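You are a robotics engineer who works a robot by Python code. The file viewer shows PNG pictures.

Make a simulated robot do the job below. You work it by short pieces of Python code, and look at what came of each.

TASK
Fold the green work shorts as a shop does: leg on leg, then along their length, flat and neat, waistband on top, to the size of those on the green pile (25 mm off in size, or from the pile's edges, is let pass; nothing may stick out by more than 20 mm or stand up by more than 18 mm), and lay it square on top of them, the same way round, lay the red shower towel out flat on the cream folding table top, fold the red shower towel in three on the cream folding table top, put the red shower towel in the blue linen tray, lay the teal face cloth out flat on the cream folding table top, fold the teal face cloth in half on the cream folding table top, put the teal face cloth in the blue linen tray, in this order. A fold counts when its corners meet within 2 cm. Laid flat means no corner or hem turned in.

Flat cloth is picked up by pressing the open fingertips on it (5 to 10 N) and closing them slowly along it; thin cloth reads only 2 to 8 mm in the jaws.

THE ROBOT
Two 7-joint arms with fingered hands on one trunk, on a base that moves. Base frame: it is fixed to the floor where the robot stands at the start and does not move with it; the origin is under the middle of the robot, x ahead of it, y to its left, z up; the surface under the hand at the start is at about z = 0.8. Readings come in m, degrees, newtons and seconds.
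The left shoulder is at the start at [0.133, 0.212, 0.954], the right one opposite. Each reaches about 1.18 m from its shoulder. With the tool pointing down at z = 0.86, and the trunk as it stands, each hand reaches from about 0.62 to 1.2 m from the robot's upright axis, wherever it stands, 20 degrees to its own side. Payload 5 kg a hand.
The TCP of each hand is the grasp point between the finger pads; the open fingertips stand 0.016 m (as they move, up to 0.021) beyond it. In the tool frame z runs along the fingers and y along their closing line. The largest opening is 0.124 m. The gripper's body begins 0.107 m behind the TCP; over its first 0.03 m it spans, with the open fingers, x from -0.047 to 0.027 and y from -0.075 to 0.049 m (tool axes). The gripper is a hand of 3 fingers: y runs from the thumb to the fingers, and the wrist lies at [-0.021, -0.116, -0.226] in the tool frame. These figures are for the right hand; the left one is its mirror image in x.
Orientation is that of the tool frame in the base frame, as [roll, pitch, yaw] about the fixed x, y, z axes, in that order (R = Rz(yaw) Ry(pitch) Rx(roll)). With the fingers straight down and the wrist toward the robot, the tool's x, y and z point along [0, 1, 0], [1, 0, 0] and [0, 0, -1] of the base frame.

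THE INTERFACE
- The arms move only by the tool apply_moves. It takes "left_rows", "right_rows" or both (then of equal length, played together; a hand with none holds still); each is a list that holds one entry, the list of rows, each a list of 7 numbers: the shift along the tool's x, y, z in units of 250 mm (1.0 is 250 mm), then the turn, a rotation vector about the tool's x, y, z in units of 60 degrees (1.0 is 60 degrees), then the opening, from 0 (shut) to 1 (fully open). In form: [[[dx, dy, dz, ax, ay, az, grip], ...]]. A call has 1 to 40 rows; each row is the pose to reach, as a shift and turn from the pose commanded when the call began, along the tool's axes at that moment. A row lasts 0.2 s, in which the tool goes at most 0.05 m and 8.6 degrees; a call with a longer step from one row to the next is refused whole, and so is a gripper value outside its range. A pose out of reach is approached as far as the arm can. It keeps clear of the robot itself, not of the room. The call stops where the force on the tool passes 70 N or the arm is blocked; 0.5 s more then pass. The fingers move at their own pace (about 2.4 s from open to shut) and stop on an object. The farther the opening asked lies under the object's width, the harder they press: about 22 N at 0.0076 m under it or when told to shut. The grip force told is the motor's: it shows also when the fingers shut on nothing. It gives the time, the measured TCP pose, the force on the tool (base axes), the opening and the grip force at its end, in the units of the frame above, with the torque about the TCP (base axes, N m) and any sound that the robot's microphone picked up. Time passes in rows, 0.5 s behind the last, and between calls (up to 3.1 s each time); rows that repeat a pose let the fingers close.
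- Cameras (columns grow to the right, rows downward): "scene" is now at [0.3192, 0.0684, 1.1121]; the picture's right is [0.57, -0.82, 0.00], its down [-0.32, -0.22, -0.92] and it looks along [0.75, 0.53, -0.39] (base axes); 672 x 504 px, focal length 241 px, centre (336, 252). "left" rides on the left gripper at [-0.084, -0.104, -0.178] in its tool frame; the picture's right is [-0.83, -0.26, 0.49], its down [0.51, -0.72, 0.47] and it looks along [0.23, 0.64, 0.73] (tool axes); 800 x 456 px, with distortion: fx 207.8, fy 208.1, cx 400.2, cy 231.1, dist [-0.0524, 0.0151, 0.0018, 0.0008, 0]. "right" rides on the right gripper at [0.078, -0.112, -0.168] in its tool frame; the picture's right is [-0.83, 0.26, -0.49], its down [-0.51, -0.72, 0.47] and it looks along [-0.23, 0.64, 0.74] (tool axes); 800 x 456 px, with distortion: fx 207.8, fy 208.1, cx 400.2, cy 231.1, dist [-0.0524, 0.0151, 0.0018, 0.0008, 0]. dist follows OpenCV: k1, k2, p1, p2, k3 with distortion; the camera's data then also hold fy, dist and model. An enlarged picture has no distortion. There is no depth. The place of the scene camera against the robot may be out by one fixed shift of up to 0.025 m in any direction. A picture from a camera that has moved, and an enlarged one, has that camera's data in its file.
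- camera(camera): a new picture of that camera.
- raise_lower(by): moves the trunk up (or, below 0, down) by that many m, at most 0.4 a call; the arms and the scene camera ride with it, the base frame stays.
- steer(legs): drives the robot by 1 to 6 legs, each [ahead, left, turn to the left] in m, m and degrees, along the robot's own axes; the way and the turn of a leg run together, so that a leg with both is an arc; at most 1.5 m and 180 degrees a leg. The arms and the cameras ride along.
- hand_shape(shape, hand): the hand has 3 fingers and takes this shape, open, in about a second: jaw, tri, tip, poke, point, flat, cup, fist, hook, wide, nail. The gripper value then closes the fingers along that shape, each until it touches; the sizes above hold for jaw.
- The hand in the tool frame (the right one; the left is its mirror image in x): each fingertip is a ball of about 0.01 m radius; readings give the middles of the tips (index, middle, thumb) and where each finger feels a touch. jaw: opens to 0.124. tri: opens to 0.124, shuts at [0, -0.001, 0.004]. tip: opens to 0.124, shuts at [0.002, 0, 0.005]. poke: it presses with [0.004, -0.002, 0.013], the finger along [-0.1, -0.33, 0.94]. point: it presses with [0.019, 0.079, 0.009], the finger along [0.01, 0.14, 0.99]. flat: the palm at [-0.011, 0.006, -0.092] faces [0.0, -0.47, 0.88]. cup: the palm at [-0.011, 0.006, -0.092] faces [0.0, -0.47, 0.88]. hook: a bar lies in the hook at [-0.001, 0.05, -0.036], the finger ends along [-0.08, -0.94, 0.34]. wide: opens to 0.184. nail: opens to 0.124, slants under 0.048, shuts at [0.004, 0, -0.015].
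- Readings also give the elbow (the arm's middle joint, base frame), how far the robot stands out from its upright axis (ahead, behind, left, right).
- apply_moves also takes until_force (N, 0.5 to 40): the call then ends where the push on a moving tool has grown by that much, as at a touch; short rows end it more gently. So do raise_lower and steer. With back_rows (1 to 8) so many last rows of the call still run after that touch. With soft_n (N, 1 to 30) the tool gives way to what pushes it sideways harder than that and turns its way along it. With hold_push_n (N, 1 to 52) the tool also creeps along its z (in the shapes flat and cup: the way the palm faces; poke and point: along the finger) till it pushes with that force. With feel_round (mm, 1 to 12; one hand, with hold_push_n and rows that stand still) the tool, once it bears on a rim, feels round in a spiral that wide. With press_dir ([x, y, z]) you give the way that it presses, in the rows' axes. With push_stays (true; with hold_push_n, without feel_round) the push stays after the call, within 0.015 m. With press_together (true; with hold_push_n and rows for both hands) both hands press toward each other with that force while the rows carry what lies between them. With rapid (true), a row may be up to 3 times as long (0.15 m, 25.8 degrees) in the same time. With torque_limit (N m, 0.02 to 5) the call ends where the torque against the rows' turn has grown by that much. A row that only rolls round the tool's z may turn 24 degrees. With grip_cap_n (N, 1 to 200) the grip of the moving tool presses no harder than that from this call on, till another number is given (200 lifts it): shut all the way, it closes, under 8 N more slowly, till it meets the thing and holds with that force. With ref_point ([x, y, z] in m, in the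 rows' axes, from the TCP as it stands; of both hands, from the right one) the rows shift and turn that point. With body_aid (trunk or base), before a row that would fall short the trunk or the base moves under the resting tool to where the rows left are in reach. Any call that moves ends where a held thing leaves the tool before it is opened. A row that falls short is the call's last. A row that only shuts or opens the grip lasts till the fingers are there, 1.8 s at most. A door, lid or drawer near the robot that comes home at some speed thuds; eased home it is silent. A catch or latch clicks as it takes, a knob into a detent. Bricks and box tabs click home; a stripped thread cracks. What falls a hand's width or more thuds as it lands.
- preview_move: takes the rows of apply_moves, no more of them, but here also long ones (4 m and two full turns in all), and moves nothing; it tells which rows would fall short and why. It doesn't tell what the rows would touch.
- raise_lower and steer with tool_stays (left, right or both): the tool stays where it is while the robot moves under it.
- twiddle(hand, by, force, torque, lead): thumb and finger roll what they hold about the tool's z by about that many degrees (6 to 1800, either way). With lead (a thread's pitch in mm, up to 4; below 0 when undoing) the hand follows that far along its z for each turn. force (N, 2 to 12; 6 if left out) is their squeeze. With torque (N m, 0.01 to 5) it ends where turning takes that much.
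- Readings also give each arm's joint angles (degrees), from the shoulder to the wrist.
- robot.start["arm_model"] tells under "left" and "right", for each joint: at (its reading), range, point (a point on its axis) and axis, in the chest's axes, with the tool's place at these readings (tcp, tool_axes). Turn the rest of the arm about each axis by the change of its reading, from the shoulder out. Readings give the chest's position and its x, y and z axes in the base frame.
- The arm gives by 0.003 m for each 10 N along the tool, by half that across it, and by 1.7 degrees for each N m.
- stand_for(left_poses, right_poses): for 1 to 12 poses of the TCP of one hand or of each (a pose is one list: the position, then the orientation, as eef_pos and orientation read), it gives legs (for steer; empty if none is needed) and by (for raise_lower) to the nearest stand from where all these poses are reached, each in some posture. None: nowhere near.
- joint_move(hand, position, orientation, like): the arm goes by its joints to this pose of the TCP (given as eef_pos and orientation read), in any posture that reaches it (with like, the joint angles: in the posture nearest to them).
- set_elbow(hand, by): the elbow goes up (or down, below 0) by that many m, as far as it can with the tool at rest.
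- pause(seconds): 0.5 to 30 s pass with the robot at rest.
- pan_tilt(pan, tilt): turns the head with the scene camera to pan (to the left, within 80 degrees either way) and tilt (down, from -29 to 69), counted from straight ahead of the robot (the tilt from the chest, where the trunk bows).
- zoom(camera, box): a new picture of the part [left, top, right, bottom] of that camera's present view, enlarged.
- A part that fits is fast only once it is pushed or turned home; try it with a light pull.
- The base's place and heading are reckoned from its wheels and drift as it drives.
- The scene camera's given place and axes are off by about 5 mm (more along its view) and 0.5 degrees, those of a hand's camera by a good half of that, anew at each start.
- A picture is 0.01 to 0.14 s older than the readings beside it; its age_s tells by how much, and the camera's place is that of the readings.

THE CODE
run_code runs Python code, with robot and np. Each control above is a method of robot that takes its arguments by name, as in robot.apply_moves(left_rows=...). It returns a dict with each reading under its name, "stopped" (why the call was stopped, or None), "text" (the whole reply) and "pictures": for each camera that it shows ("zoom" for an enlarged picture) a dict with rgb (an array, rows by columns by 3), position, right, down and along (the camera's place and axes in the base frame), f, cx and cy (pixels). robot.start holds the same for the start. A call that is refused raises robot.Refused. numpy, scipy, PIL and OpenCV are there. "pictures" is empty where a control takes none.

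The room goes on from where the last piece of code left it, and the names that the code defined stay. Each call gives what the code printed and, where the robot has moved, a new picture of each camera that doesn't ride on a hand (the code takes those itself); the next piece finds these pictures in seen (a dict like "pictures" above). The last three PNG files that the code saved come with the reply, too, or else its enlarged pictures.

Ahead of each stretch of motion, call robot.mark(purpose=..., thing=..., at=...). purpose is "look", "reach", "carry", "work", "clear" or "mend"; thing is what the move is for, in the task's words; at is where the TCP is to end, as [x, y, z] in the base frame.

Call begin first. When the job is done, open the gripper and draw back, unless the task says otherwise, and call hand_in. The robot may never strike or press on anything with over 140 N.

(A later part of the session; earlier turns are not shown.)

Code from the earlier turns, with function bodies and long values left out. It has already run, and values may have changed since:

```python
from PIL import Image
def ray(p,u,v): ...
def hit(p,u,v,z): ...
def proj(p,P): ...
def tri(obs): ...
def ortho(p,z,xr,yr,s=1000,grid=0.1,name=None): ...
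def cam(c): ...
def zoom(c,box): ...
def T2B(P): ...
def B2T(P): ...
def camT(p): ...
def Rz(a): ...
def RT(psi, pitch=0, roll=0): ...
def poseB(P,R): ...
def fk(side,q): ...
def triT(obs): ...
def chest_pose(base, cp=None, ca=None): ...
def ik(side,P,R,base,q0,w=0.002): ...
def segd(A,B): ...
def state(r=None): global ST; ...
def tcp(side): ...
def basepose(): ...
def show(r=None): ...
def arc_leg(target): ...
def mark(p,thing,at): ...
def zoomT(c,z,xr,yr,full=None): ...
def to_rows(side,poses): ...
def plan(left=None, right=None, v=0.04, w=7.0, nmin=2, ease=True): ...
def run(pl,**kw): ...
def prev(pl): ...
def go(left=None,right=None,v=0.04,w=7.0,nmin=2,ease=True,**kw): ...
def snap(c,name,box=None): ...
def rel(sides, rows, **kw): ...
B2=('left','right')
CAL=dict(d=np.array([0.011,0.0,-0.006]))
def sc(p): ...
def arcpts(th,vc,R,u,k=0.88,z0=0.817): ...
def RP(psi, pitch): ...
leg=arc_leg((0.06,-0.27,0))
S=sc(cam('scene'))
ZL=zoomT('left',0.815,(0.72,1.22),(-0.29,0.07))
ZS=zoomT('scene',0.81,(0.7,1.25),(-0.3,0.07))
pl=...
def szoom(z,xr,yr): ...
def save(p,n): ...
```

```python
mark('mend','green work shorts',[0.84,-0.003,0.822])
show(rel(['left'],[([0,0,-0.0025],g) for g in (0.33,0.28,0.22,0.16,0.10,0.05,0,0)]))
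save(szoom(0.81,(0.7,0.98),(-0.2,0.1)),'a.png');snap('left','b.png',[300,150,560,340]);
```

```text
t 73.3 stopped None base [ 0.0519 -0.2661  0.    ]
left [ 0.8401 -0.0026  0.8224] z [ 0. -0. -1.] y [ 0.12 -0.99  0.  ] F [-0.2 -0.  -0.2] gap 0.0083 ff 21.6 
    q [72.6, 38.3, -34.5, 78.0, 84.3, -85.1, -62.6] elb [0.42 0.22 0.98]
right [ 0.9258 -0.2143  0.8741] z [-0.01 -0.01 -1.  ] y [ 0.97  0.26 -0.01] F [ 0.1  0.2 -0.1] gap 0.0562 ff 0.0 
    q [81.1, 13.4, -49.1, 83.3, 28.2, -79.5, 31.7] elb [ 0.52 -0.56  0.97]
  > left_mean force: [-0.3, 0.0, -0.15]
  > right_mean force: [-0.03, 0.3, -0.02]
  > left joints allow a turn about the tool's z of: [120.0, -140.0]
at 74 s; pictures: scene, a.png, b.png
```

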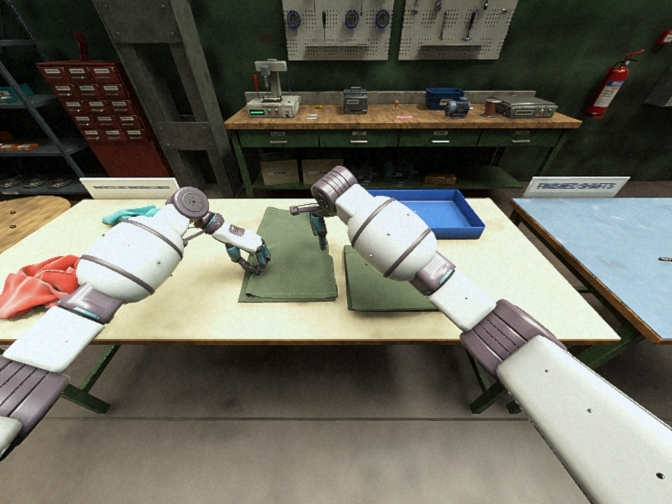

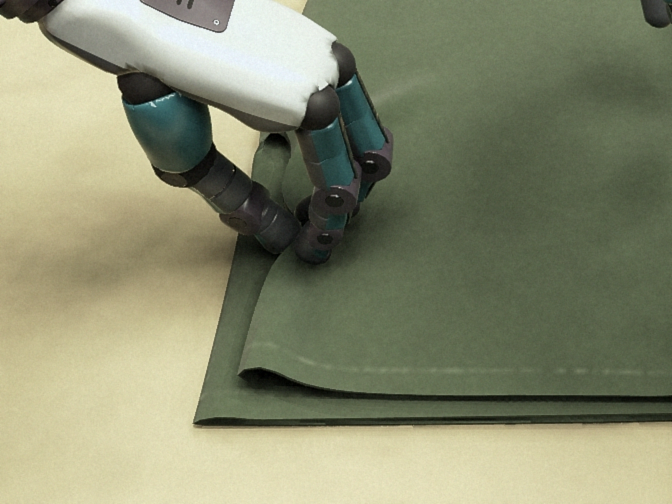

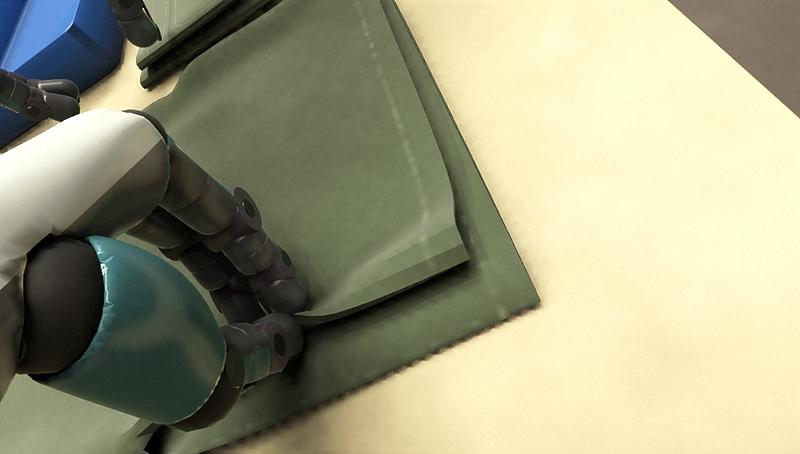

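```python
show(rel(['left'],[([-0.014*k,0.019*k,0.005*min(1,2*k)],0) for k in (0.1,0.3,0.55,0.8,0.95,1)]))
Zs=szoom(0.81,(0.7,1.24),(-0.3,0.1));save(Zs,'a.png');snap('left','b.png',[300,110,580,340]);
ortho(Zs,0.805,(0.68,1.26),(-0.35,0.15),1600,0.05,name='c.png');
```

```text
t 75.0 stopped None base [ 0.0519 -0.2661 -0.1   ]
left [0.8263 0.0153 0.8272] z [ 0. -0. -1.] y [ 0.12 -0.99  0.  ] F [ 0.5 -0.4 -0.3] gap 0.0076 ff 22.1 
    q [71.1, 40.5, -33.2, 80.3, 85.5, -85.5, -62.7] elb [0.41 0.24 0.98]
right [ 0.9258 -0.2143  0.874 ] z [-0.01 -0.01 -1.  ] y [ 0.97  0.26 -0.01] F [ 0.1  0.4 -0.2] gap 0.0562 ff 0.1 
    q [81.1, 13.4, -49.1, 83.3, 28.2, -79.5, 31.7] elb [ 0.52 -0.56  0.97]
  > left joints allow a turn about the tool's z of: [120.0, -150.0]
at 75 s; pictures: scene, a.png, b.png, c.png
```

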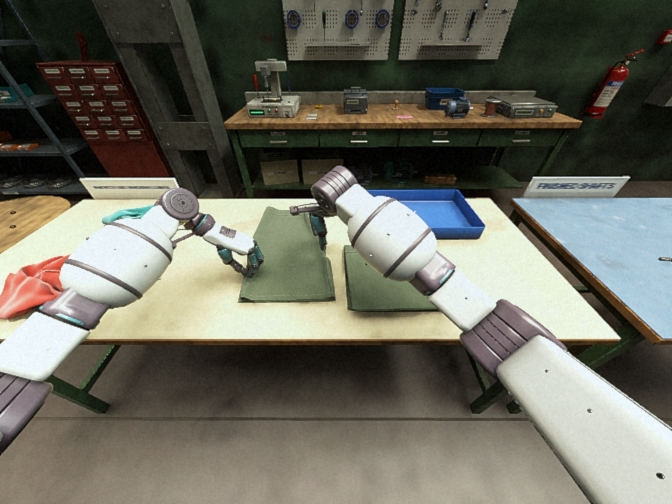

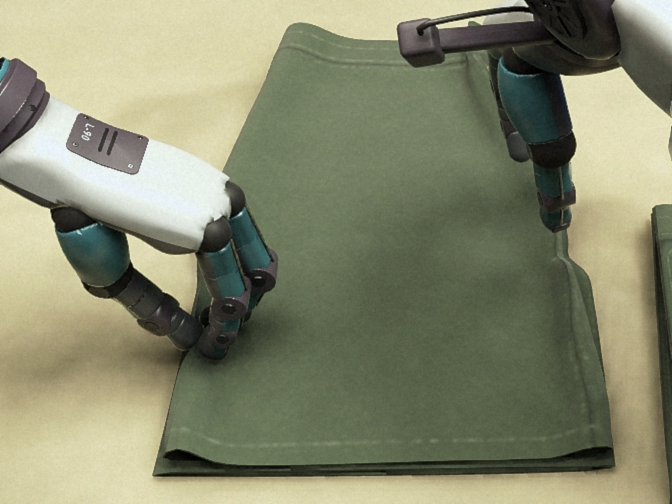

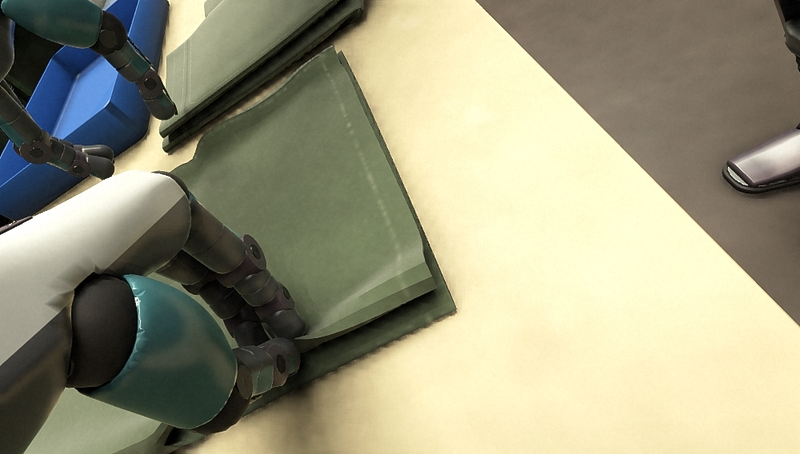

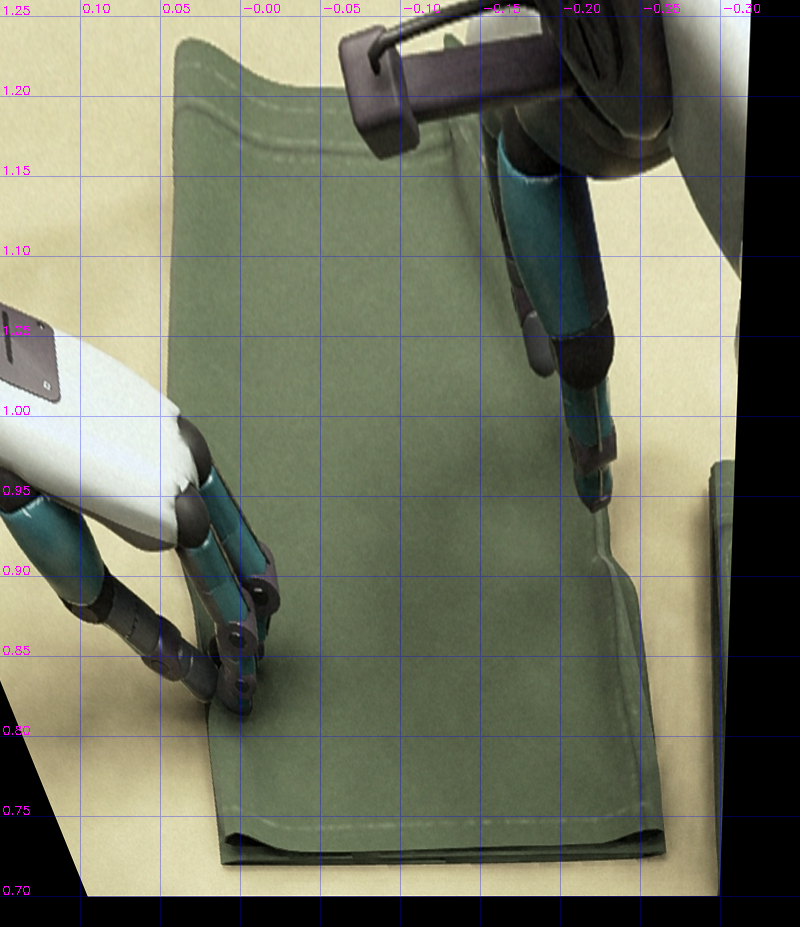

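```python
mark('clear','green work shorts',[0.83,0.02,0.86])
pl=plan(left=[([0.826,0.020,0.829],None,0.22),([0.84,0.03,0.865],RT(-72),0.35),([0.92,0.03,0.885],RT(-15),0.45)],v=0.02)
prev(pl)
show(run(pl))
Zs=szoom(0.81,(0.7,1.24),(-0.3,0.1));save(Zs,'a.png');snap('left','b.png');snap('right','c.png')
```

```text
rows 12 every row is in reach
left fingertips at the last pose, as now bent (base frame): [[0.869, 0.329, 0.88], [0.866, 0.352, 0.881], [0.852, 0.336, 0.884]]
t 77.9 stopped None base [ 0.0519 -0.2661  0.    ]
left [0.9199 0.0304 0.8849] z [-0. -0. -1.] y [ 0.97 -0.26 -0.  ] F [-0.1 -0.3  0.5] gap 0.0523 ff 0.1 
    q [72.2, 39.3, -32.0, 88.6, 47.4, -73.4, 9.4] elb [0.42 0.23 0.98]
right [ 0.9257 -0.2142  0.8742] z [-0.01 -0.01 -1.  ] y [ 0.97  0.26 -0.01] F [-0.1  0.1  0. ] gap 0.0562 ff 0.1 
    q [81.1, 13.4, -49.1, 83.2, 28.2, -79.5, 31.7] elb [ 0.52 -0.56  0.97]
  > left joints allow a turn about the tool's z of: [160.0, -170.0]
at 78 s; pictures: scene, a.png, b.png, c.png
```

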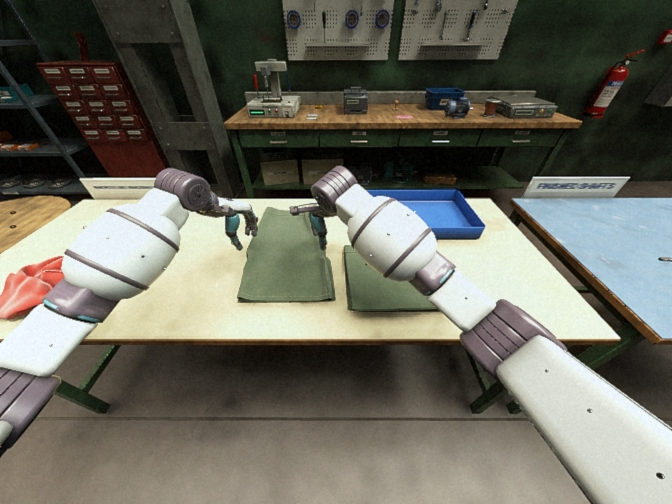

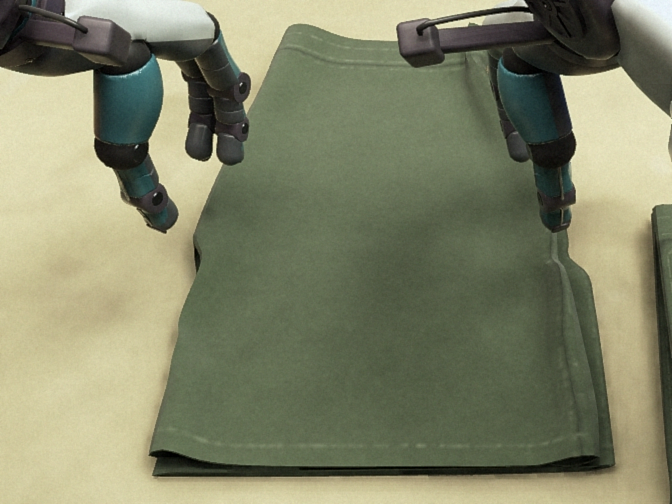

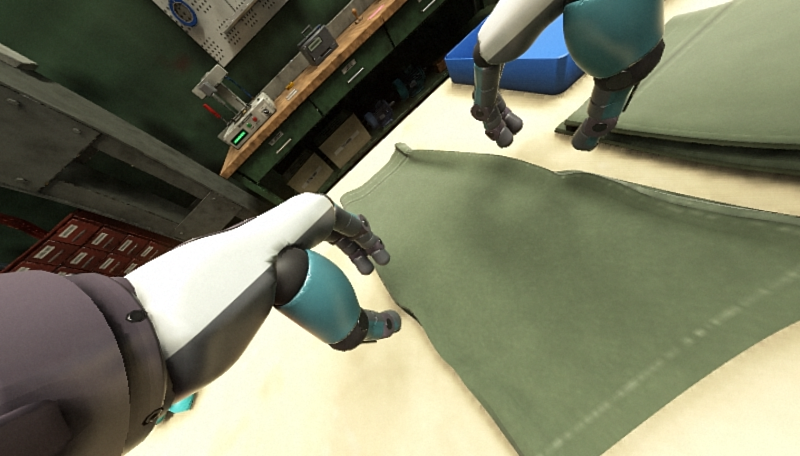

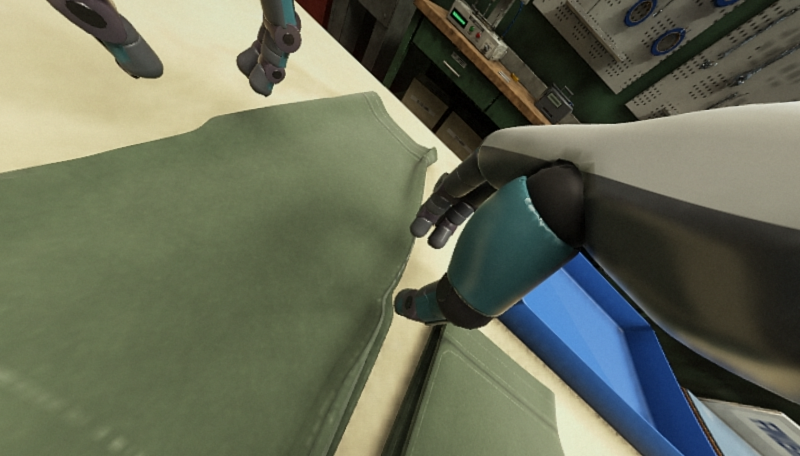

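```python
ZR=zoomT('right',0.81,(0.8,1.22),(-0.27,0.05));ZL=zoomT('left',0.81,(0.72,1.22),(-0.27,0.05))
A=ortho(ZL,0.805,(0.68,1.26),(-0.30,0.10),1300,0.05);B=ortho(ZR,0.805,(0.68,1.26),(-0.30,0.10),1300,0.05);C=ortho(Zs,0.805,(0.68,1.26),(-0.30,0.10),1300,0.05)
Image.fromarray(np.hstack([A,B,C])).save('a.png')
save(zoomT('right',0.81,(1.1,1.24),(-0.2,0.05)),'b.png');save(zoomT('left',0.81,(1.0,1.24),(-0.22,0.05)),'c.png')
```

```text
at 78 s; pictures: a.png, b.png, c.png
```

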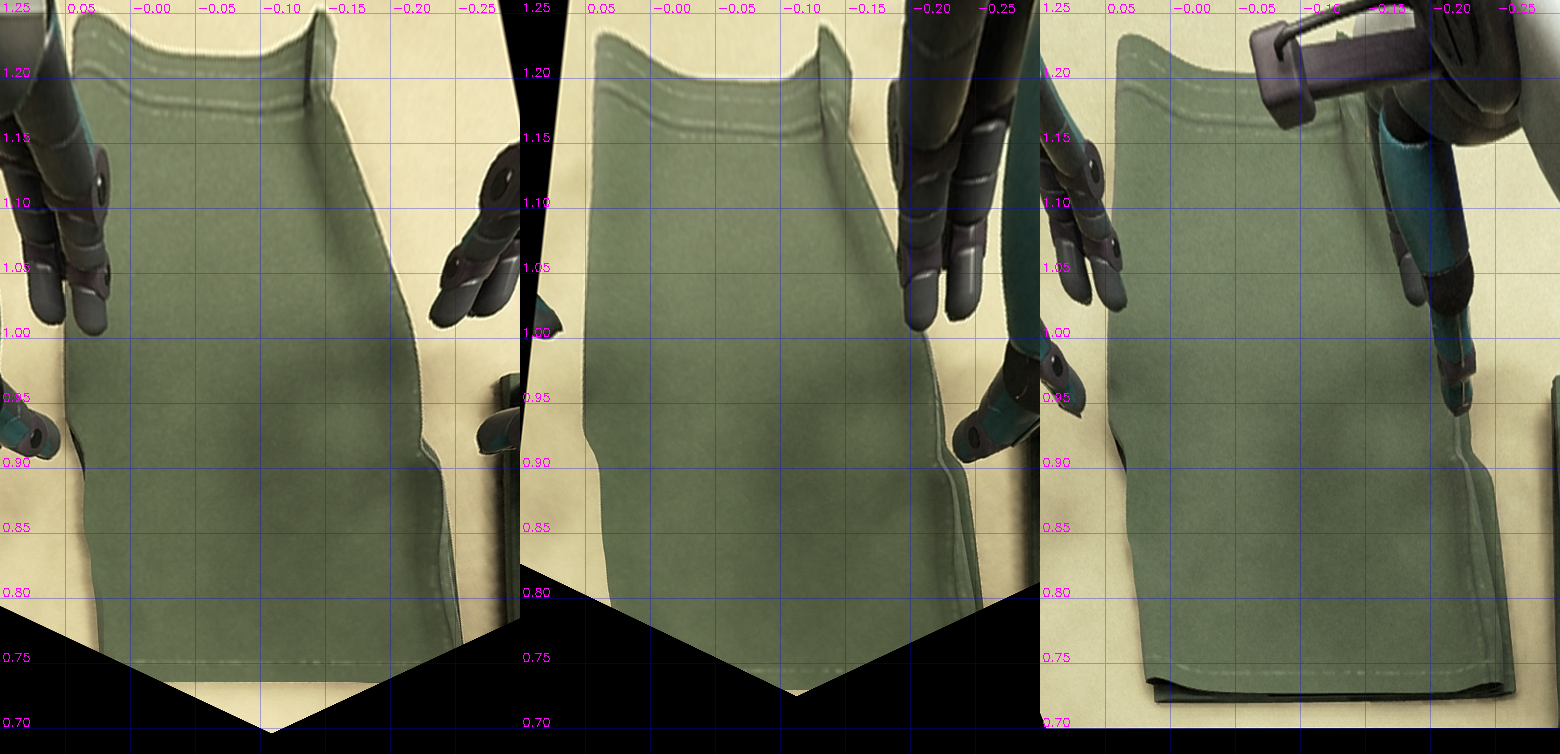

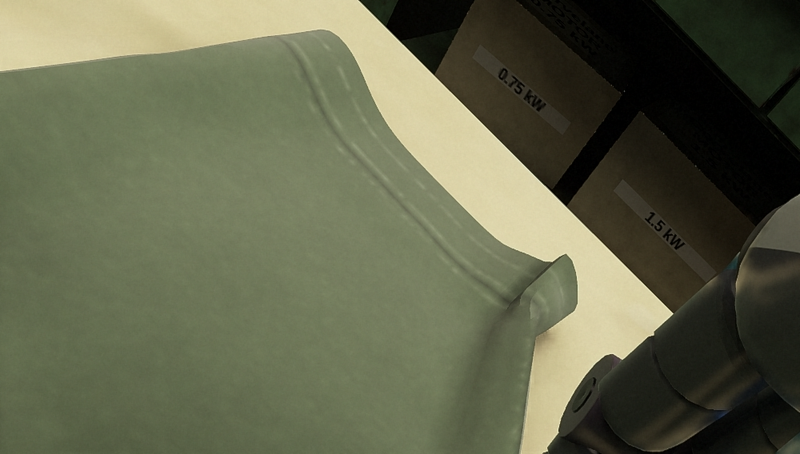

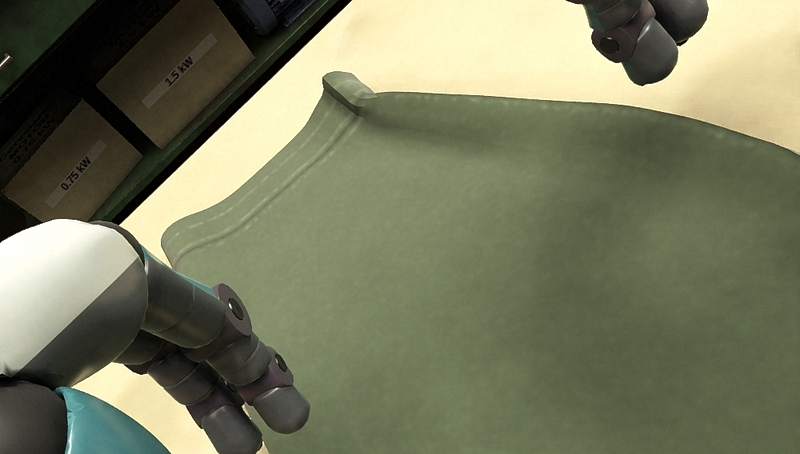

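```python
pl=plan(left=[([0.929,0.008,0.833],RT(-13,-1.2),0.48)],right=[([0.929,-0.195,0.833],RT(13,-1.2),0.48)],v=0.02)
prev(pl)
mark('reach','green work shorts',[0.929,0.008,0.818])
run(pl)
show(rel(B2,[([0,0,-0.005],.48),([0,0,-0.009],.48)]+[([0,0,-0.010],.48)]*5,hold_push_n=8))
mark('work','green work shorts',[0.929,0.008,0.818])
gs=list(np.linspace(0.44,0,12))+[0,0]
show(rel(B2,[([0,0,0],g) for g in gs],hold_push_n=8))
Zs=szoom(0.81,(0.7,1.24),(-0.3,0.1));save(Zs,'a.png');snap('left','b.png');snap('right','c.png');
```

```text
rows 5 every row is in reach
left fingertips at the last pose, as now bent (base frame): [[0.91, 0.313, 0.827], [0.908, 0.338, 0.827], [0.835, 0.314, 0.829]]
right fingertips at the last pose, as now bent (base frame): [[0.967, 0.153, 0.827], [0.98, 0.134, 0.827], [0.908, 0.105, 0.831]]
t 81.2 stopped None base [ 0.0519 -0.2661  0.    ]
left [0.9285 0.0089 0.8205] z [-0.01  0.01 -1.  ] y [ 0.97 -0.22 -0.01] F [-0.7  0.7  7.9] gap 0.059 ff 0.1 
    q [69.8, 35.8, -34.1, 85.0, 41.8, -69.4, 11.8] elb [0.42 0.21 0.96]
right [ 0.9281 -0.1945  0.8162] z [-0.01 -0.   -1.  ] y [ 0.97  0.23 -0.01] F [-0.8 -0.4  9.2] gap 0.0576 ff 0.0 
    q [78.4, 10.7, -50.4, 78.4, 24.2, -75.0, 33.7] elb [ 0.51 -0.54  0.95]
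  > left_mean force: [-0.87, 0.6, 8.15]
  > right_mean force: [-0.03, -0.59, 8.06]
  > left joints allow a turn about the tool's z of: [110.0, -90.0]
  > right joints allow a turn about the tool's z of: [110.0, -100.0]
t 84.7 stopped None base [ 0.0519 -0.2661  0.    ]
left [0.9296 0.0075 0.8188] z [-0.01  0.01 -1.  ] y [ 0.97 -0.22 -0.01] F [ 3.6 -2.3  8.8] gap 0.0116 ff 22.1 
    q [69.8, 35.6, -34.1, 84.7, 41.9, -69.2, 11.6] elb [0.42 0.21 0.95]
right [ 0.9289 -0.1942  0.815 ] z [-0.01  0.   -1.  ] y [ 0.97  0.23 -0.01] F [1.8 2.5 8.9] gap 0.01 ff 21.6 
    q [78.3, 10.7, -50.3, 78.3, 24.2, -74.8, 33.6] elb [ 0.51 -0.54  0.95]
  > left_mean force: [3.2, -0.78, 7.46]
  > right_mean force: [1.73, 2.54, 7.55]
  > left joints allow a turn about the tool's z of: [110.0, -90.0]
  > right joints allow a turn about the tool's z of: [110.0, -100.0]
at 85 s; pictures: scene, a.png, b.png, c.png
```

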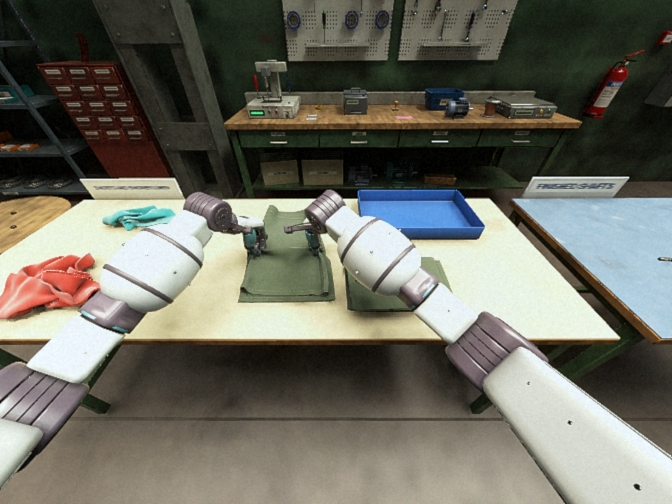

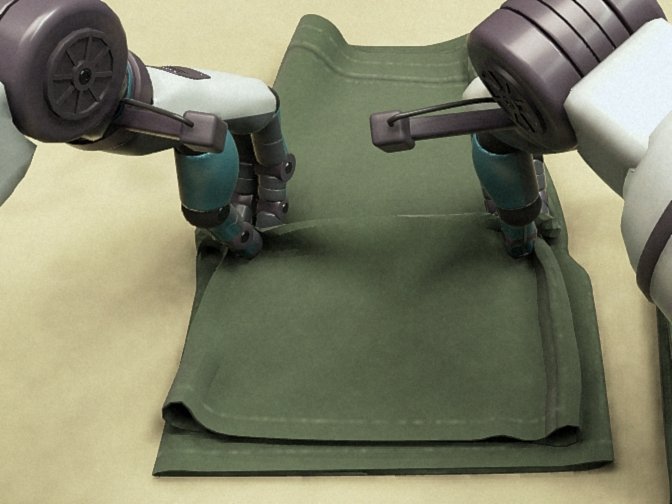

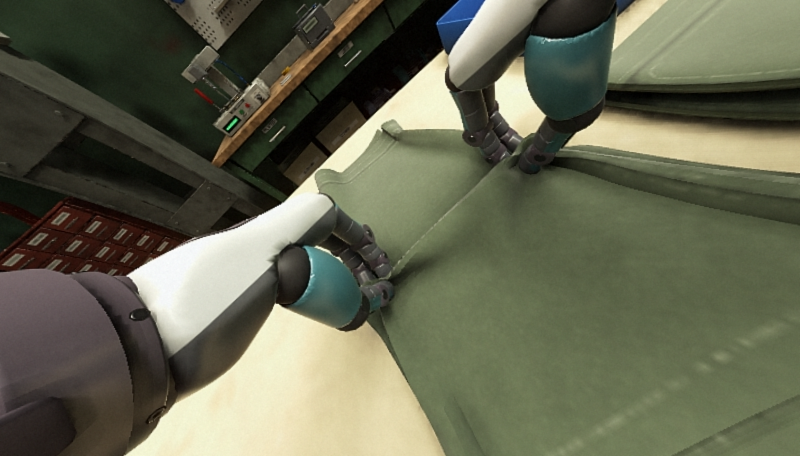

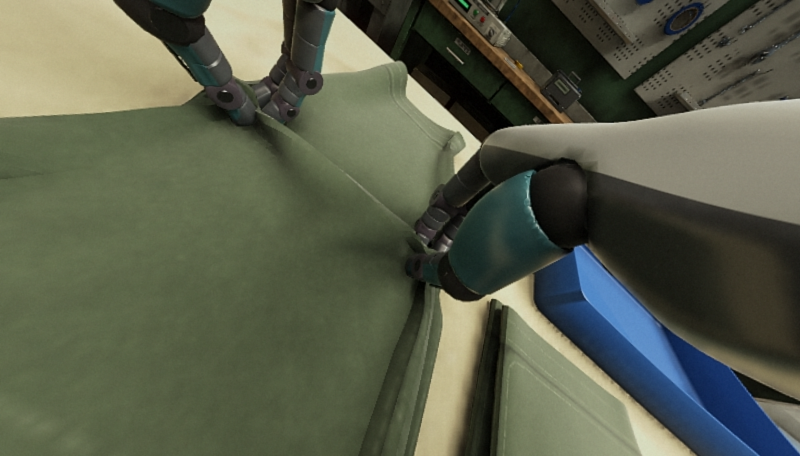

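```python
save(szoom(0.81,(0.86,1.0),(-0.26,-0.15)),'a.png');save(szoom(0.81,(0.86,1.0),(-0.04,0.07)),'b.png')
ZR=zoomT('right',0.81,(0.8,1.22),(-0.27,0.05));ZL=zoomT('left',0.81,(0.72,1.22),(-0.27,0.05))
A=ortho(ZL,0.805,(0.68,1.26),(-0.30,0.10),1300,0.05);B=ortho(ZR,0.805,(0.68,1.26),(-0.30,0.10),1300,0.05);C=ortho(Zs,0.805,(0.68,1.26),(-0.30,0.10),1300,0.05)
Image.fromarray(np.hstack([A,B,C])).save('c.png')
```

```text
at 85 s; pictures: a.png, b.png, c.png
```

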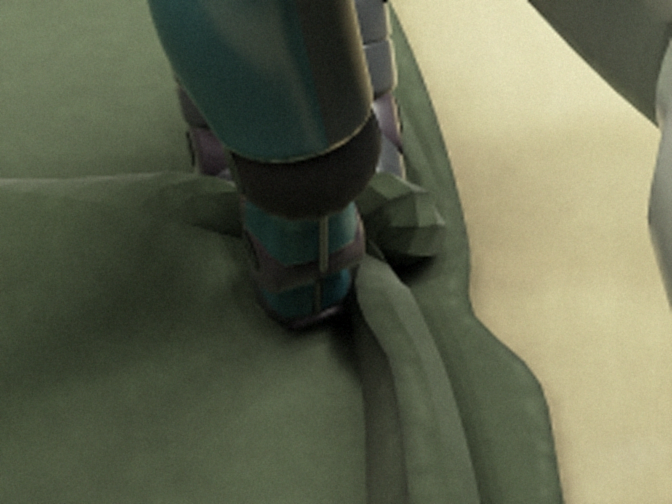

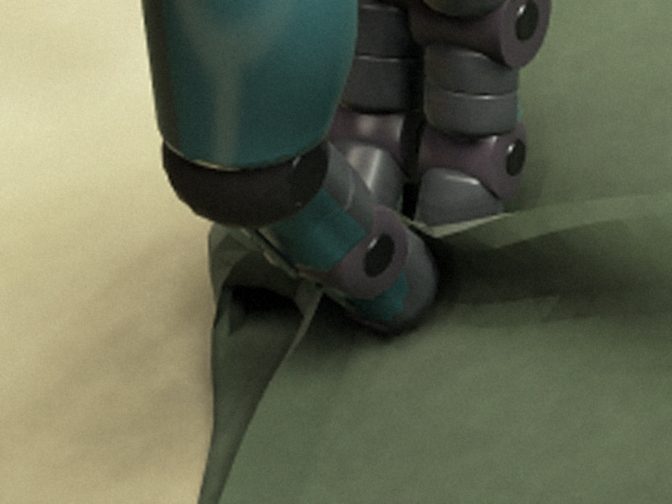

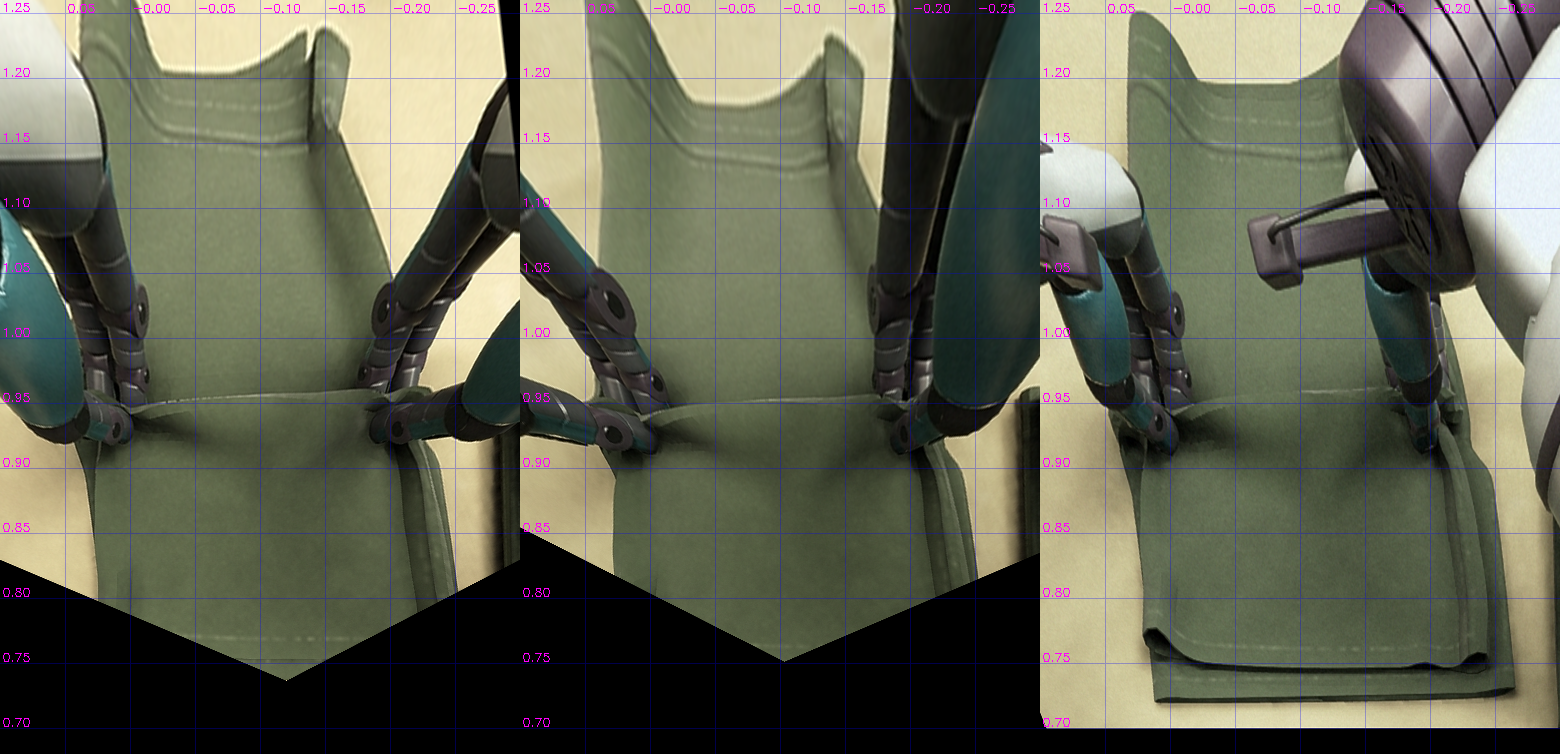

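```python
mark('mend','green work shorts',[0.929,0.008,0.818])
gs=list(np.linspace(0.06,0.47,9))+[0.47]
show(rel(B2,[([0,0,0],g) for g in gs],hold_push_n=5))
mark('clear','green work shorts',[0.94,0.05,0.90])
show(go(left=[([0.93,0.008,0.845],None,0.47),([0.95,0.05,0.90],RT(-45),0.42)],right=[([0.93,-0.195,0.845],None,0.47),([0.95,-0.20,0.90],RT(45),0.42)],v=0.025))
Zs=szoom(0.81,(0.7,1.24),(-0.3,0.1));save(Zs,'a.png');snap('left','b.png');snap('right','c.png');
```

```text
t 88.1 stopped None base [ 0.052 -0.266 -0.1  ]
left [0.9298 0.0079 0.8197] z [-0.01  0.01 -1.  ] y [ 0.97 -0.22 -0.01] F [ 1.3 -0.7  4.8] gap 0.0514 ff 13.8 
    q [69.9, 35.7, -34.1, 84.9, 41.8, -69.6, 11.8] elb [0.42 0.21 0.96]
right [ 0.9292 -0.1946  0.8148] z [-0.01 -0.   -1.  ] y [ 0.97  0.23 -0.01] F [2.5 0.7 5.1] gap 0.0485 ff 9.3 
    q [78.2, 10.7, -50.3, 78.5, 24.1, -75.0, 33.6] elb [ 0.51 -0.54  0.95]
  > left_mean force: [-0.49, -0.67, 5.98]
  > right_mean force: [-0.45, 0.25, 6.28]
  > left joints allow a turn about the tool's z of: [110.0, -90.0]
  > right joints allow a turn about the tool's z of: [110.0, -100.0]
t 90.6 stopped None base [ 0.0519 -0.2661  0.    ]
left [0.9491 0.051  0.8976] z [-0.01 -0.   -1.  ] y [ 0.71 -0.7  -0.  ] F [-0.2 -0.  -0.2] gap 0.0523 ff 0.1 
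    q [80.1, 36.7, -31.9, 71.2, 69.4, -76.0, -31.5] elb [0.46 0.22 1.01]
right [ 0.9503 -0.2004  0.8968] z [-0.01 -0.   -1.  ] y [ 0.71  0.7  -0.01] F [-0.1  0.7  0. ] gap 0.0523 ff 0.0 
    q [86.0, 12.2, -46.8, 72.5, 50.1, -72.3, -4.0] elb [ 0.54 -0.55  1.  ]
  > left joints allow a turn about the tool's z of: [70.0, -120.0]
  > right joints allow a turn about the tool's z of: [140.0, -70.0]
at 91 s; pictures: scene, a.png, b.png, c.png
```

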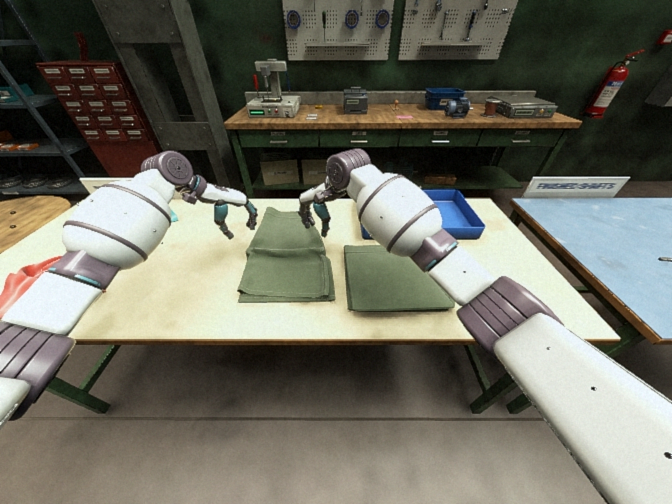

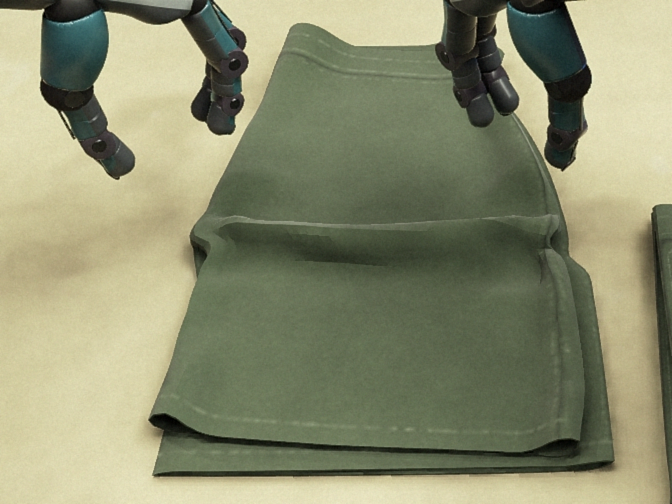

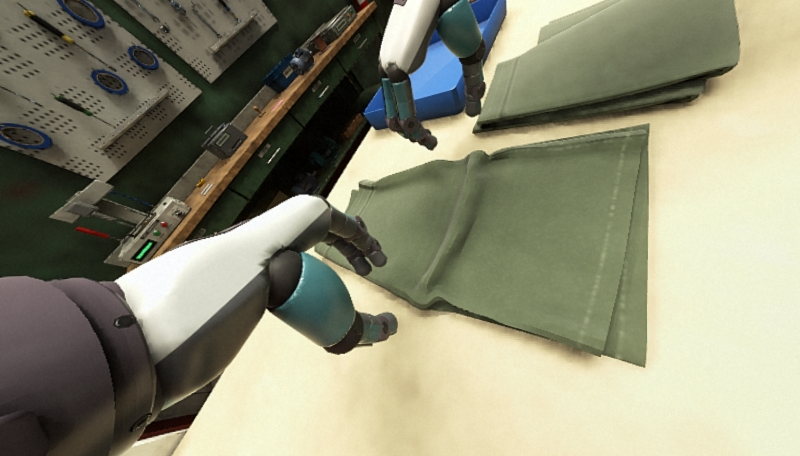

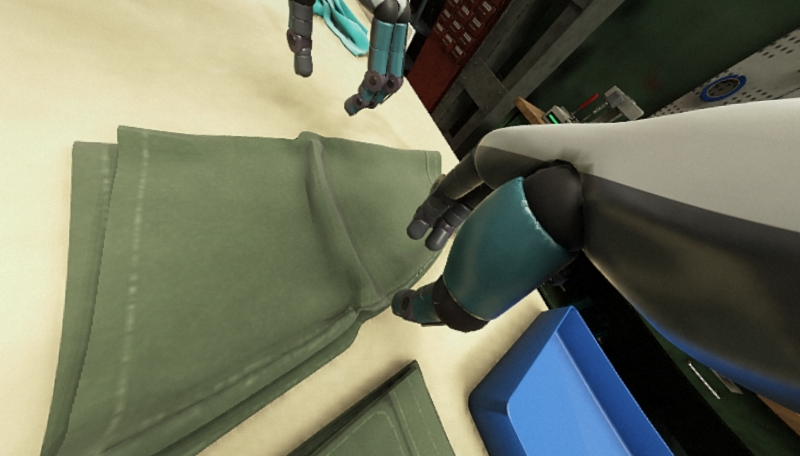

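```python
mark('reach','green work shorts',[1.17,0.05,0.90])
show(robot.steer(legs=[[0.22,0.03,0.0]]))
Zs=szoom(0.81,(1.05,1.24),(-0.2,0.1));save(Zs,'a.png')
ZR=zoomT('right',0.81,(1.08,1.22),(-0.2,0.06));ZL=zoomT('left',0.81,(1.08,1.22),(-0.2,0.06));save(ZL,'b.png');save(ZR,'c.png')
```

```text
t 92.8 stopped None base [ 0.2682 -0.2384  0.1   ]
left [1.1674 0.0807 0.8977] z [-0.01 -0.   -1.  ] y [ 0.71 -0.7  -0.  ] F [-0.1 -0.1 -0.1] gap 0.0523 ff 0.0 
    q [80.1, 36.7, -31.9, 71.2, 69.3, -75.9, -31.4] elb [0.68 0.25 1.01]
right [ 1.1677 -0.1703  0.8975] z [-0.01  0.   -1.  ] y [ 0.71  0.7  -0.01] F [-0.1  0.3 -0.5] gap 0.0524 ff 0.1 
    q [86.0, 12.2, -46.8, 72.6, 50.1, -72.4, -3.8] elb [ 0.76 -0.52  1.  ]
at 93 s; pictures: scene, a.png, b.png, c.png
```

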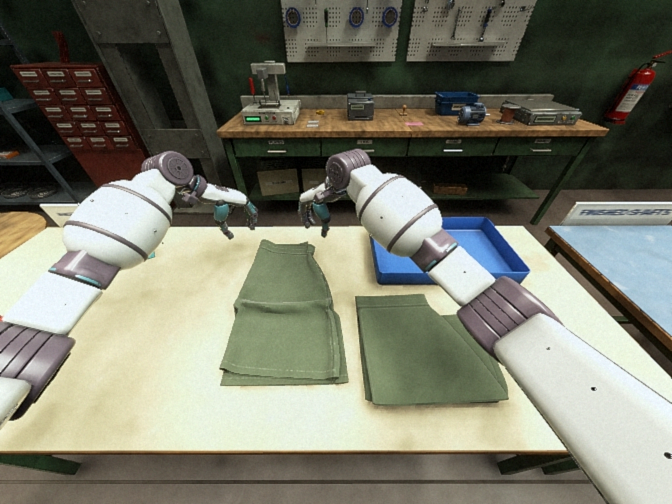

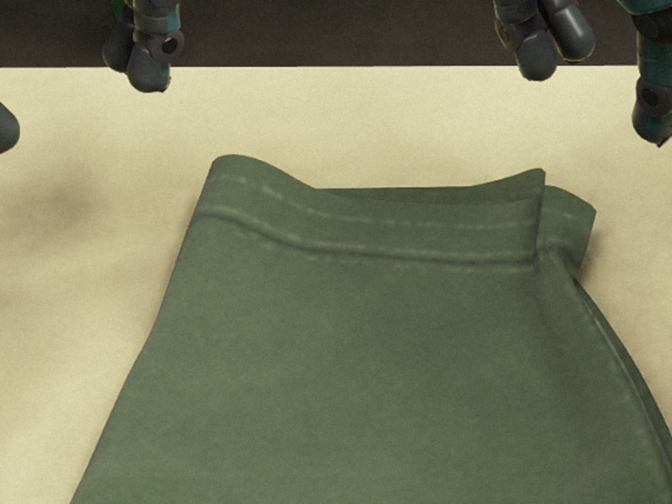

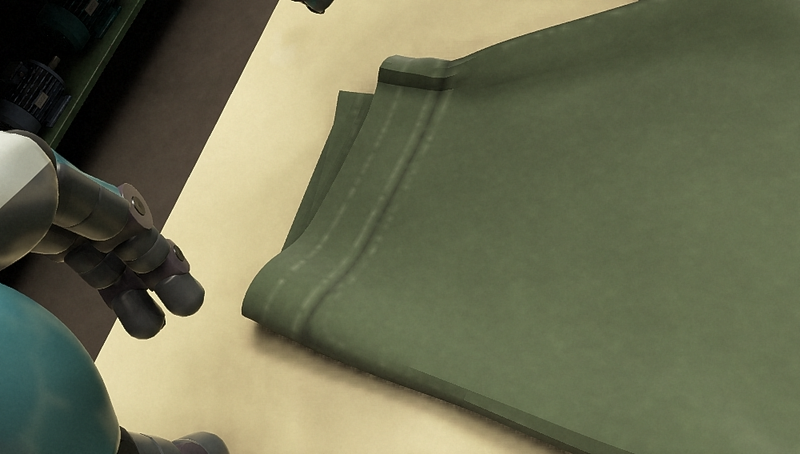

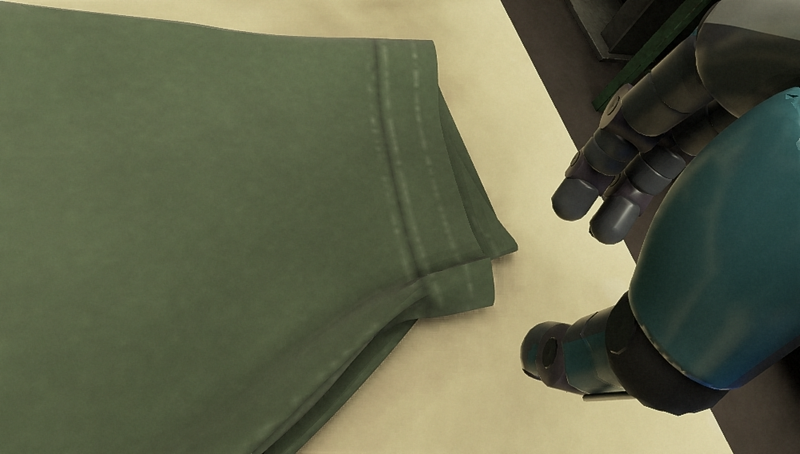

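```python
print('bottom corner',tri([(Zs,543,169),(ZL,339,91),(ZR,518,250)]),tri([(ZL,339,91),(ZR,518,250)]))
print('top corner',tri([(Zs,596,207),(ZL,386,57),(ZR,494,305)]),tri([(Zs,596,207),(ZR,494,305)]))
print('top seam',tri([(Zs,545,186),(ZL,380,68),(ZR,491,258)]))
print('fold',tri([(Zs,215,157),(ZL,243,315),(ZR,434,41)]))
A=ortho(ZL,0.812,(1.05,1.25),(-0.2,0.08),2000,0.02);B=ortho(ZR,0.812,(1.05,1.25),(-0.2,0.08),2000,0.02);C=ortho(Zs,0.812,(1.05,1.25),(-0.2,0.08),2000,0.02)
Image.fromarray(np.hstack([A,B,C])).save('a.png')
ortho(szoom(0.81,(0.68,1.24),(-0.3,0.1)),0.805,(0.68,1.26),(-0.35,0.15),1600,0.05,name='b.png');
ortho(szoom(0.82,(0.65,1.0),(-0.65,-0.25)),0.822,(0.62,1.05),(-0.7,-0.22),2000,0.05,name='c.png');
```

```text
bottom corner (array([ 1.2068, -0.1349,  0.8092]), [0.0003, 0.004, 0.0037]) (array([ 1.2068, -0.1349,  0.8094]), [0.0038, 0.0038])
top corner (array([ 1.1788, -0.1633,  0.8084]), [0.0012, 0.0074, 0.0064]) (array([ 1.1665, -0.1647,  0.8175]), [0.0004, 0.0004])
top seam (array([ 1.174 , -0.1398,  0.826 ]), [0.0009, 0.0031, 0.0022])
fold (array([1.203 , 0.0335, 0.8186]), [0.0017, 0.0011, 0.0013])
at 93 s; pictures: a.png, b.png, c.png
```

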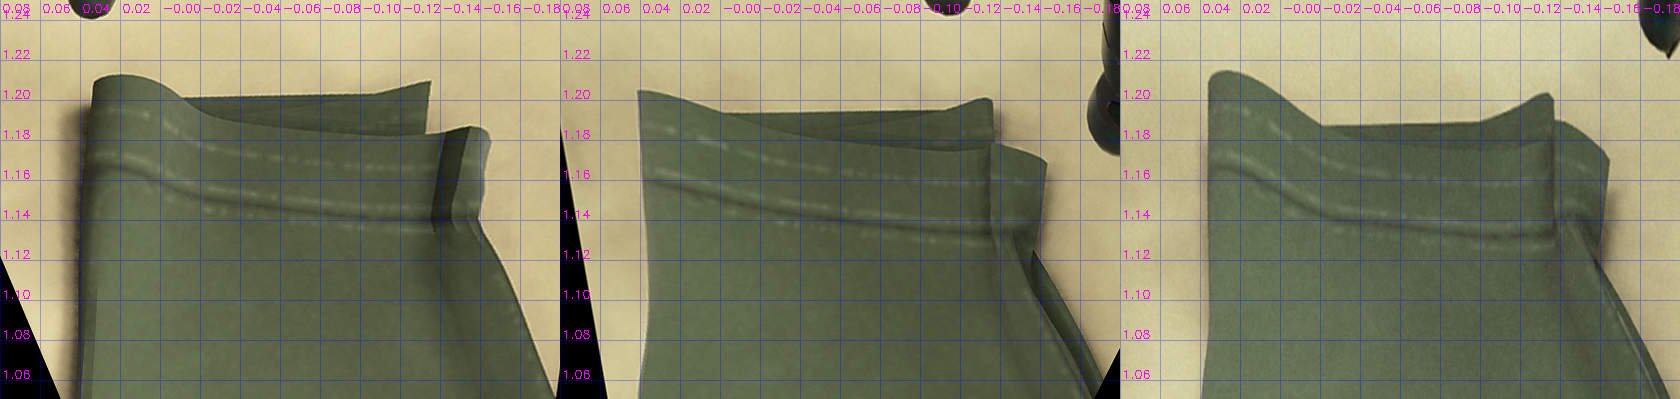

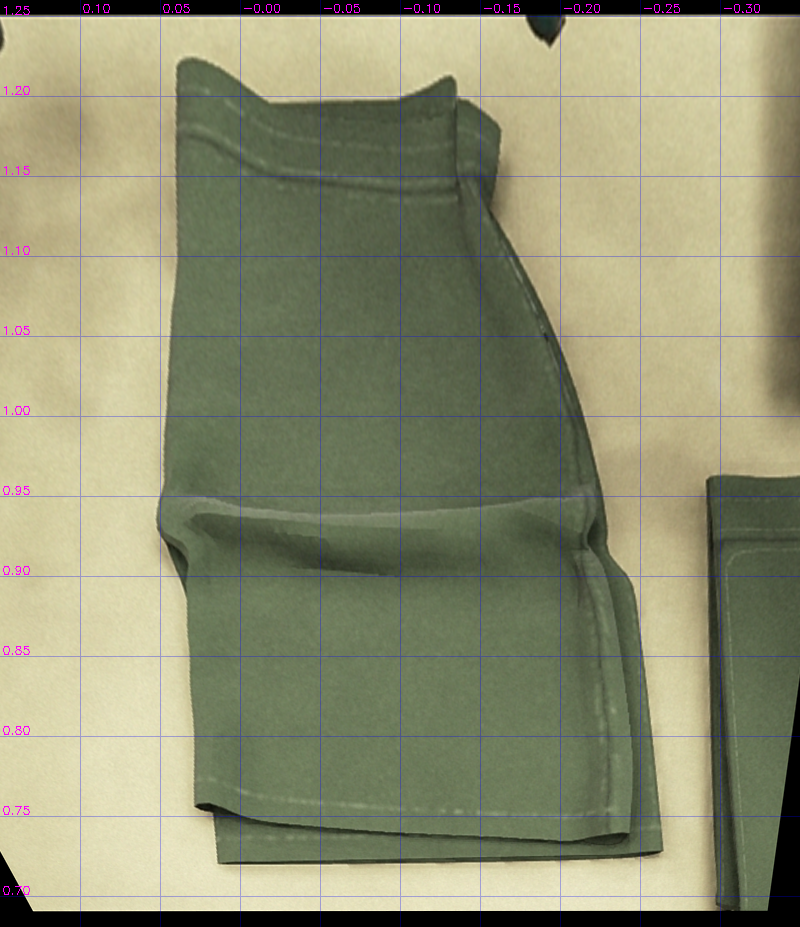

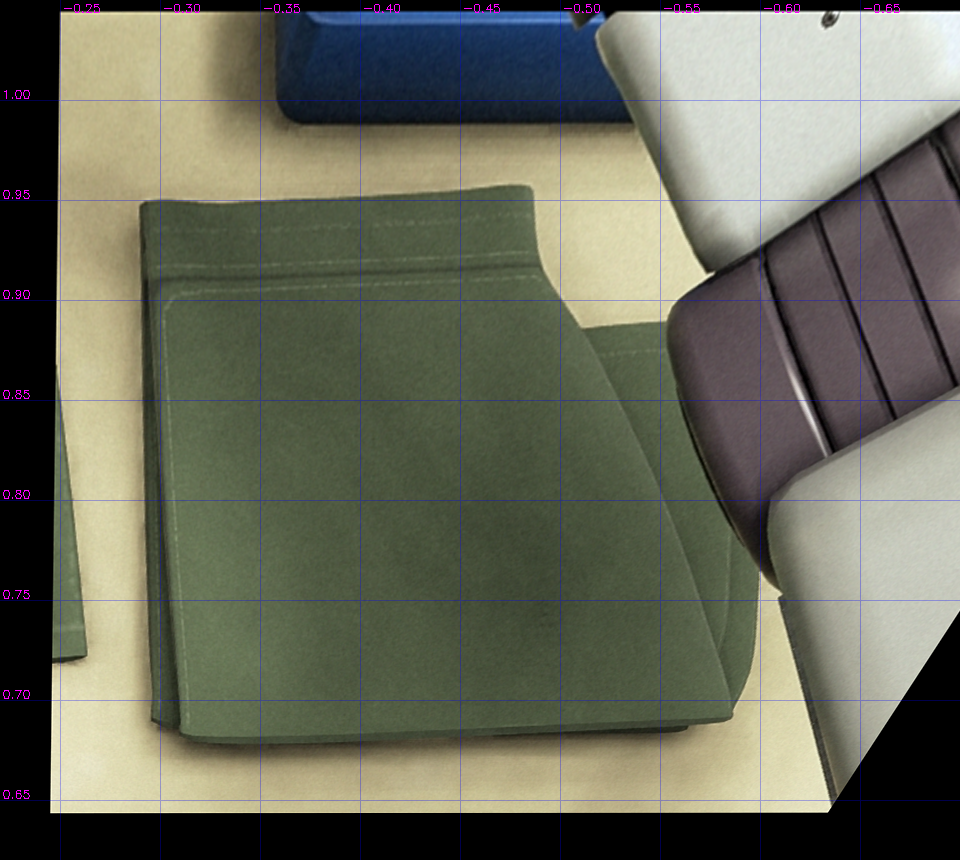

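```python
pl=plan(left=[([1.172,0.10,0.88],RT(-70),0.42),([1.175,0.09,0.87],RT(-83),0.42)],right=[([1.152,-0.15,0.86],RT(72),0.42),([1.150,-0.143,0.825],RT(83),0.42)],v=0.02)
prev(pl)
mark('mend','green work shorts',[1.15,-0.143,0.825])
show(run(pl))
save(szoom(0.81,(1.05,1.24),(-0.2,0.1)),'a.png');snap('right','b.png',[280,150,540,350]);
show(rel(['right'],[([0,0,0],g) for g in (0.36,0.29,0.22,0.16,0.10,0.05,0,0)]))
snap('right','c.png',[280,150,540,350]);
```

```text
rows 8 every row is in reach
left fingertips at the last pose, as now bent (base frame): [[1.086, 0.442, 0.864], [1.107, 0.452, 0.864], [1.062, 0.51, 0.866]]
right fingertips at the last pose, as now bent (base frame): [[1.117, 0.283, 0.82], [1.139, 0.288, 0.82], [1.14, 0.213, 0.822]]
t 94.9 stopped None base [ 0.2683 -0.2384  0.1   ]
left [1.1756 0.0901 0.87  ] z [ 0.  0. -1.] y [ 0.12 -0.99 -0.  ] F [-0.2  0.2 -0.2] gap 0.0523 ff 0.0 
    q [90.2, 28.9, -34.8, 45.3, 80.7, -91.7, -79.1] elb [0.74 0.19 1.06]
right [ 1.1505 -0.1425  0.8252] z [-0. -0. -1.] y [ 0.12  0.99 -0.  ] F [-0.1  1.   0. ] gap 0.0524 ff 0.2 
    q [87.2, 6.3, -46.9, 54.4, 71.2, -75.2, -52.3] elb [ 0.77 -0.47  1.01]
  > left joints allow a turn about the tool's z of: [20.0, -170.0]
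  > right joints allow a turn about the tool's z of: [180.0, -30.0]
t 98.2 stopped None base [ 0.2683 -0.2384  0.1   ]
left [1.1756 0.09   0.8699] z [ 0.  0. -1.] y [ 0.12 -0.99 -0.  ] F [-0.4  0.1 -0.3] gap 0.0523 ff 0.1 
    q [90.2, 28.9, -34.8, 45.3, 80.7, -91.6, -79.0] elb [0.74 0.19 1.06]
right [ 1.1505 -0.1424  0.8249] z [-0.  0. -1.] y [ 0.12  0.99 -0.  ] F [0.1 1.2 0.2] gap 0.0107 ff 21.9 
    q [87.2, 6.2, -46.9, 54.4, 71.3, -75.2, -52.4] elb [ 0.77 -0.47  1.01]
  > left_mean force: [-0.35, 0.05, -0.23]
  > right_mean force: [-0.28, 1.04, -0.02]
  > right joints allow a turn about the tool's z of: [180.0, -30.0]
at 98 s; pictures: scene, a.png, b.png, c.png
```

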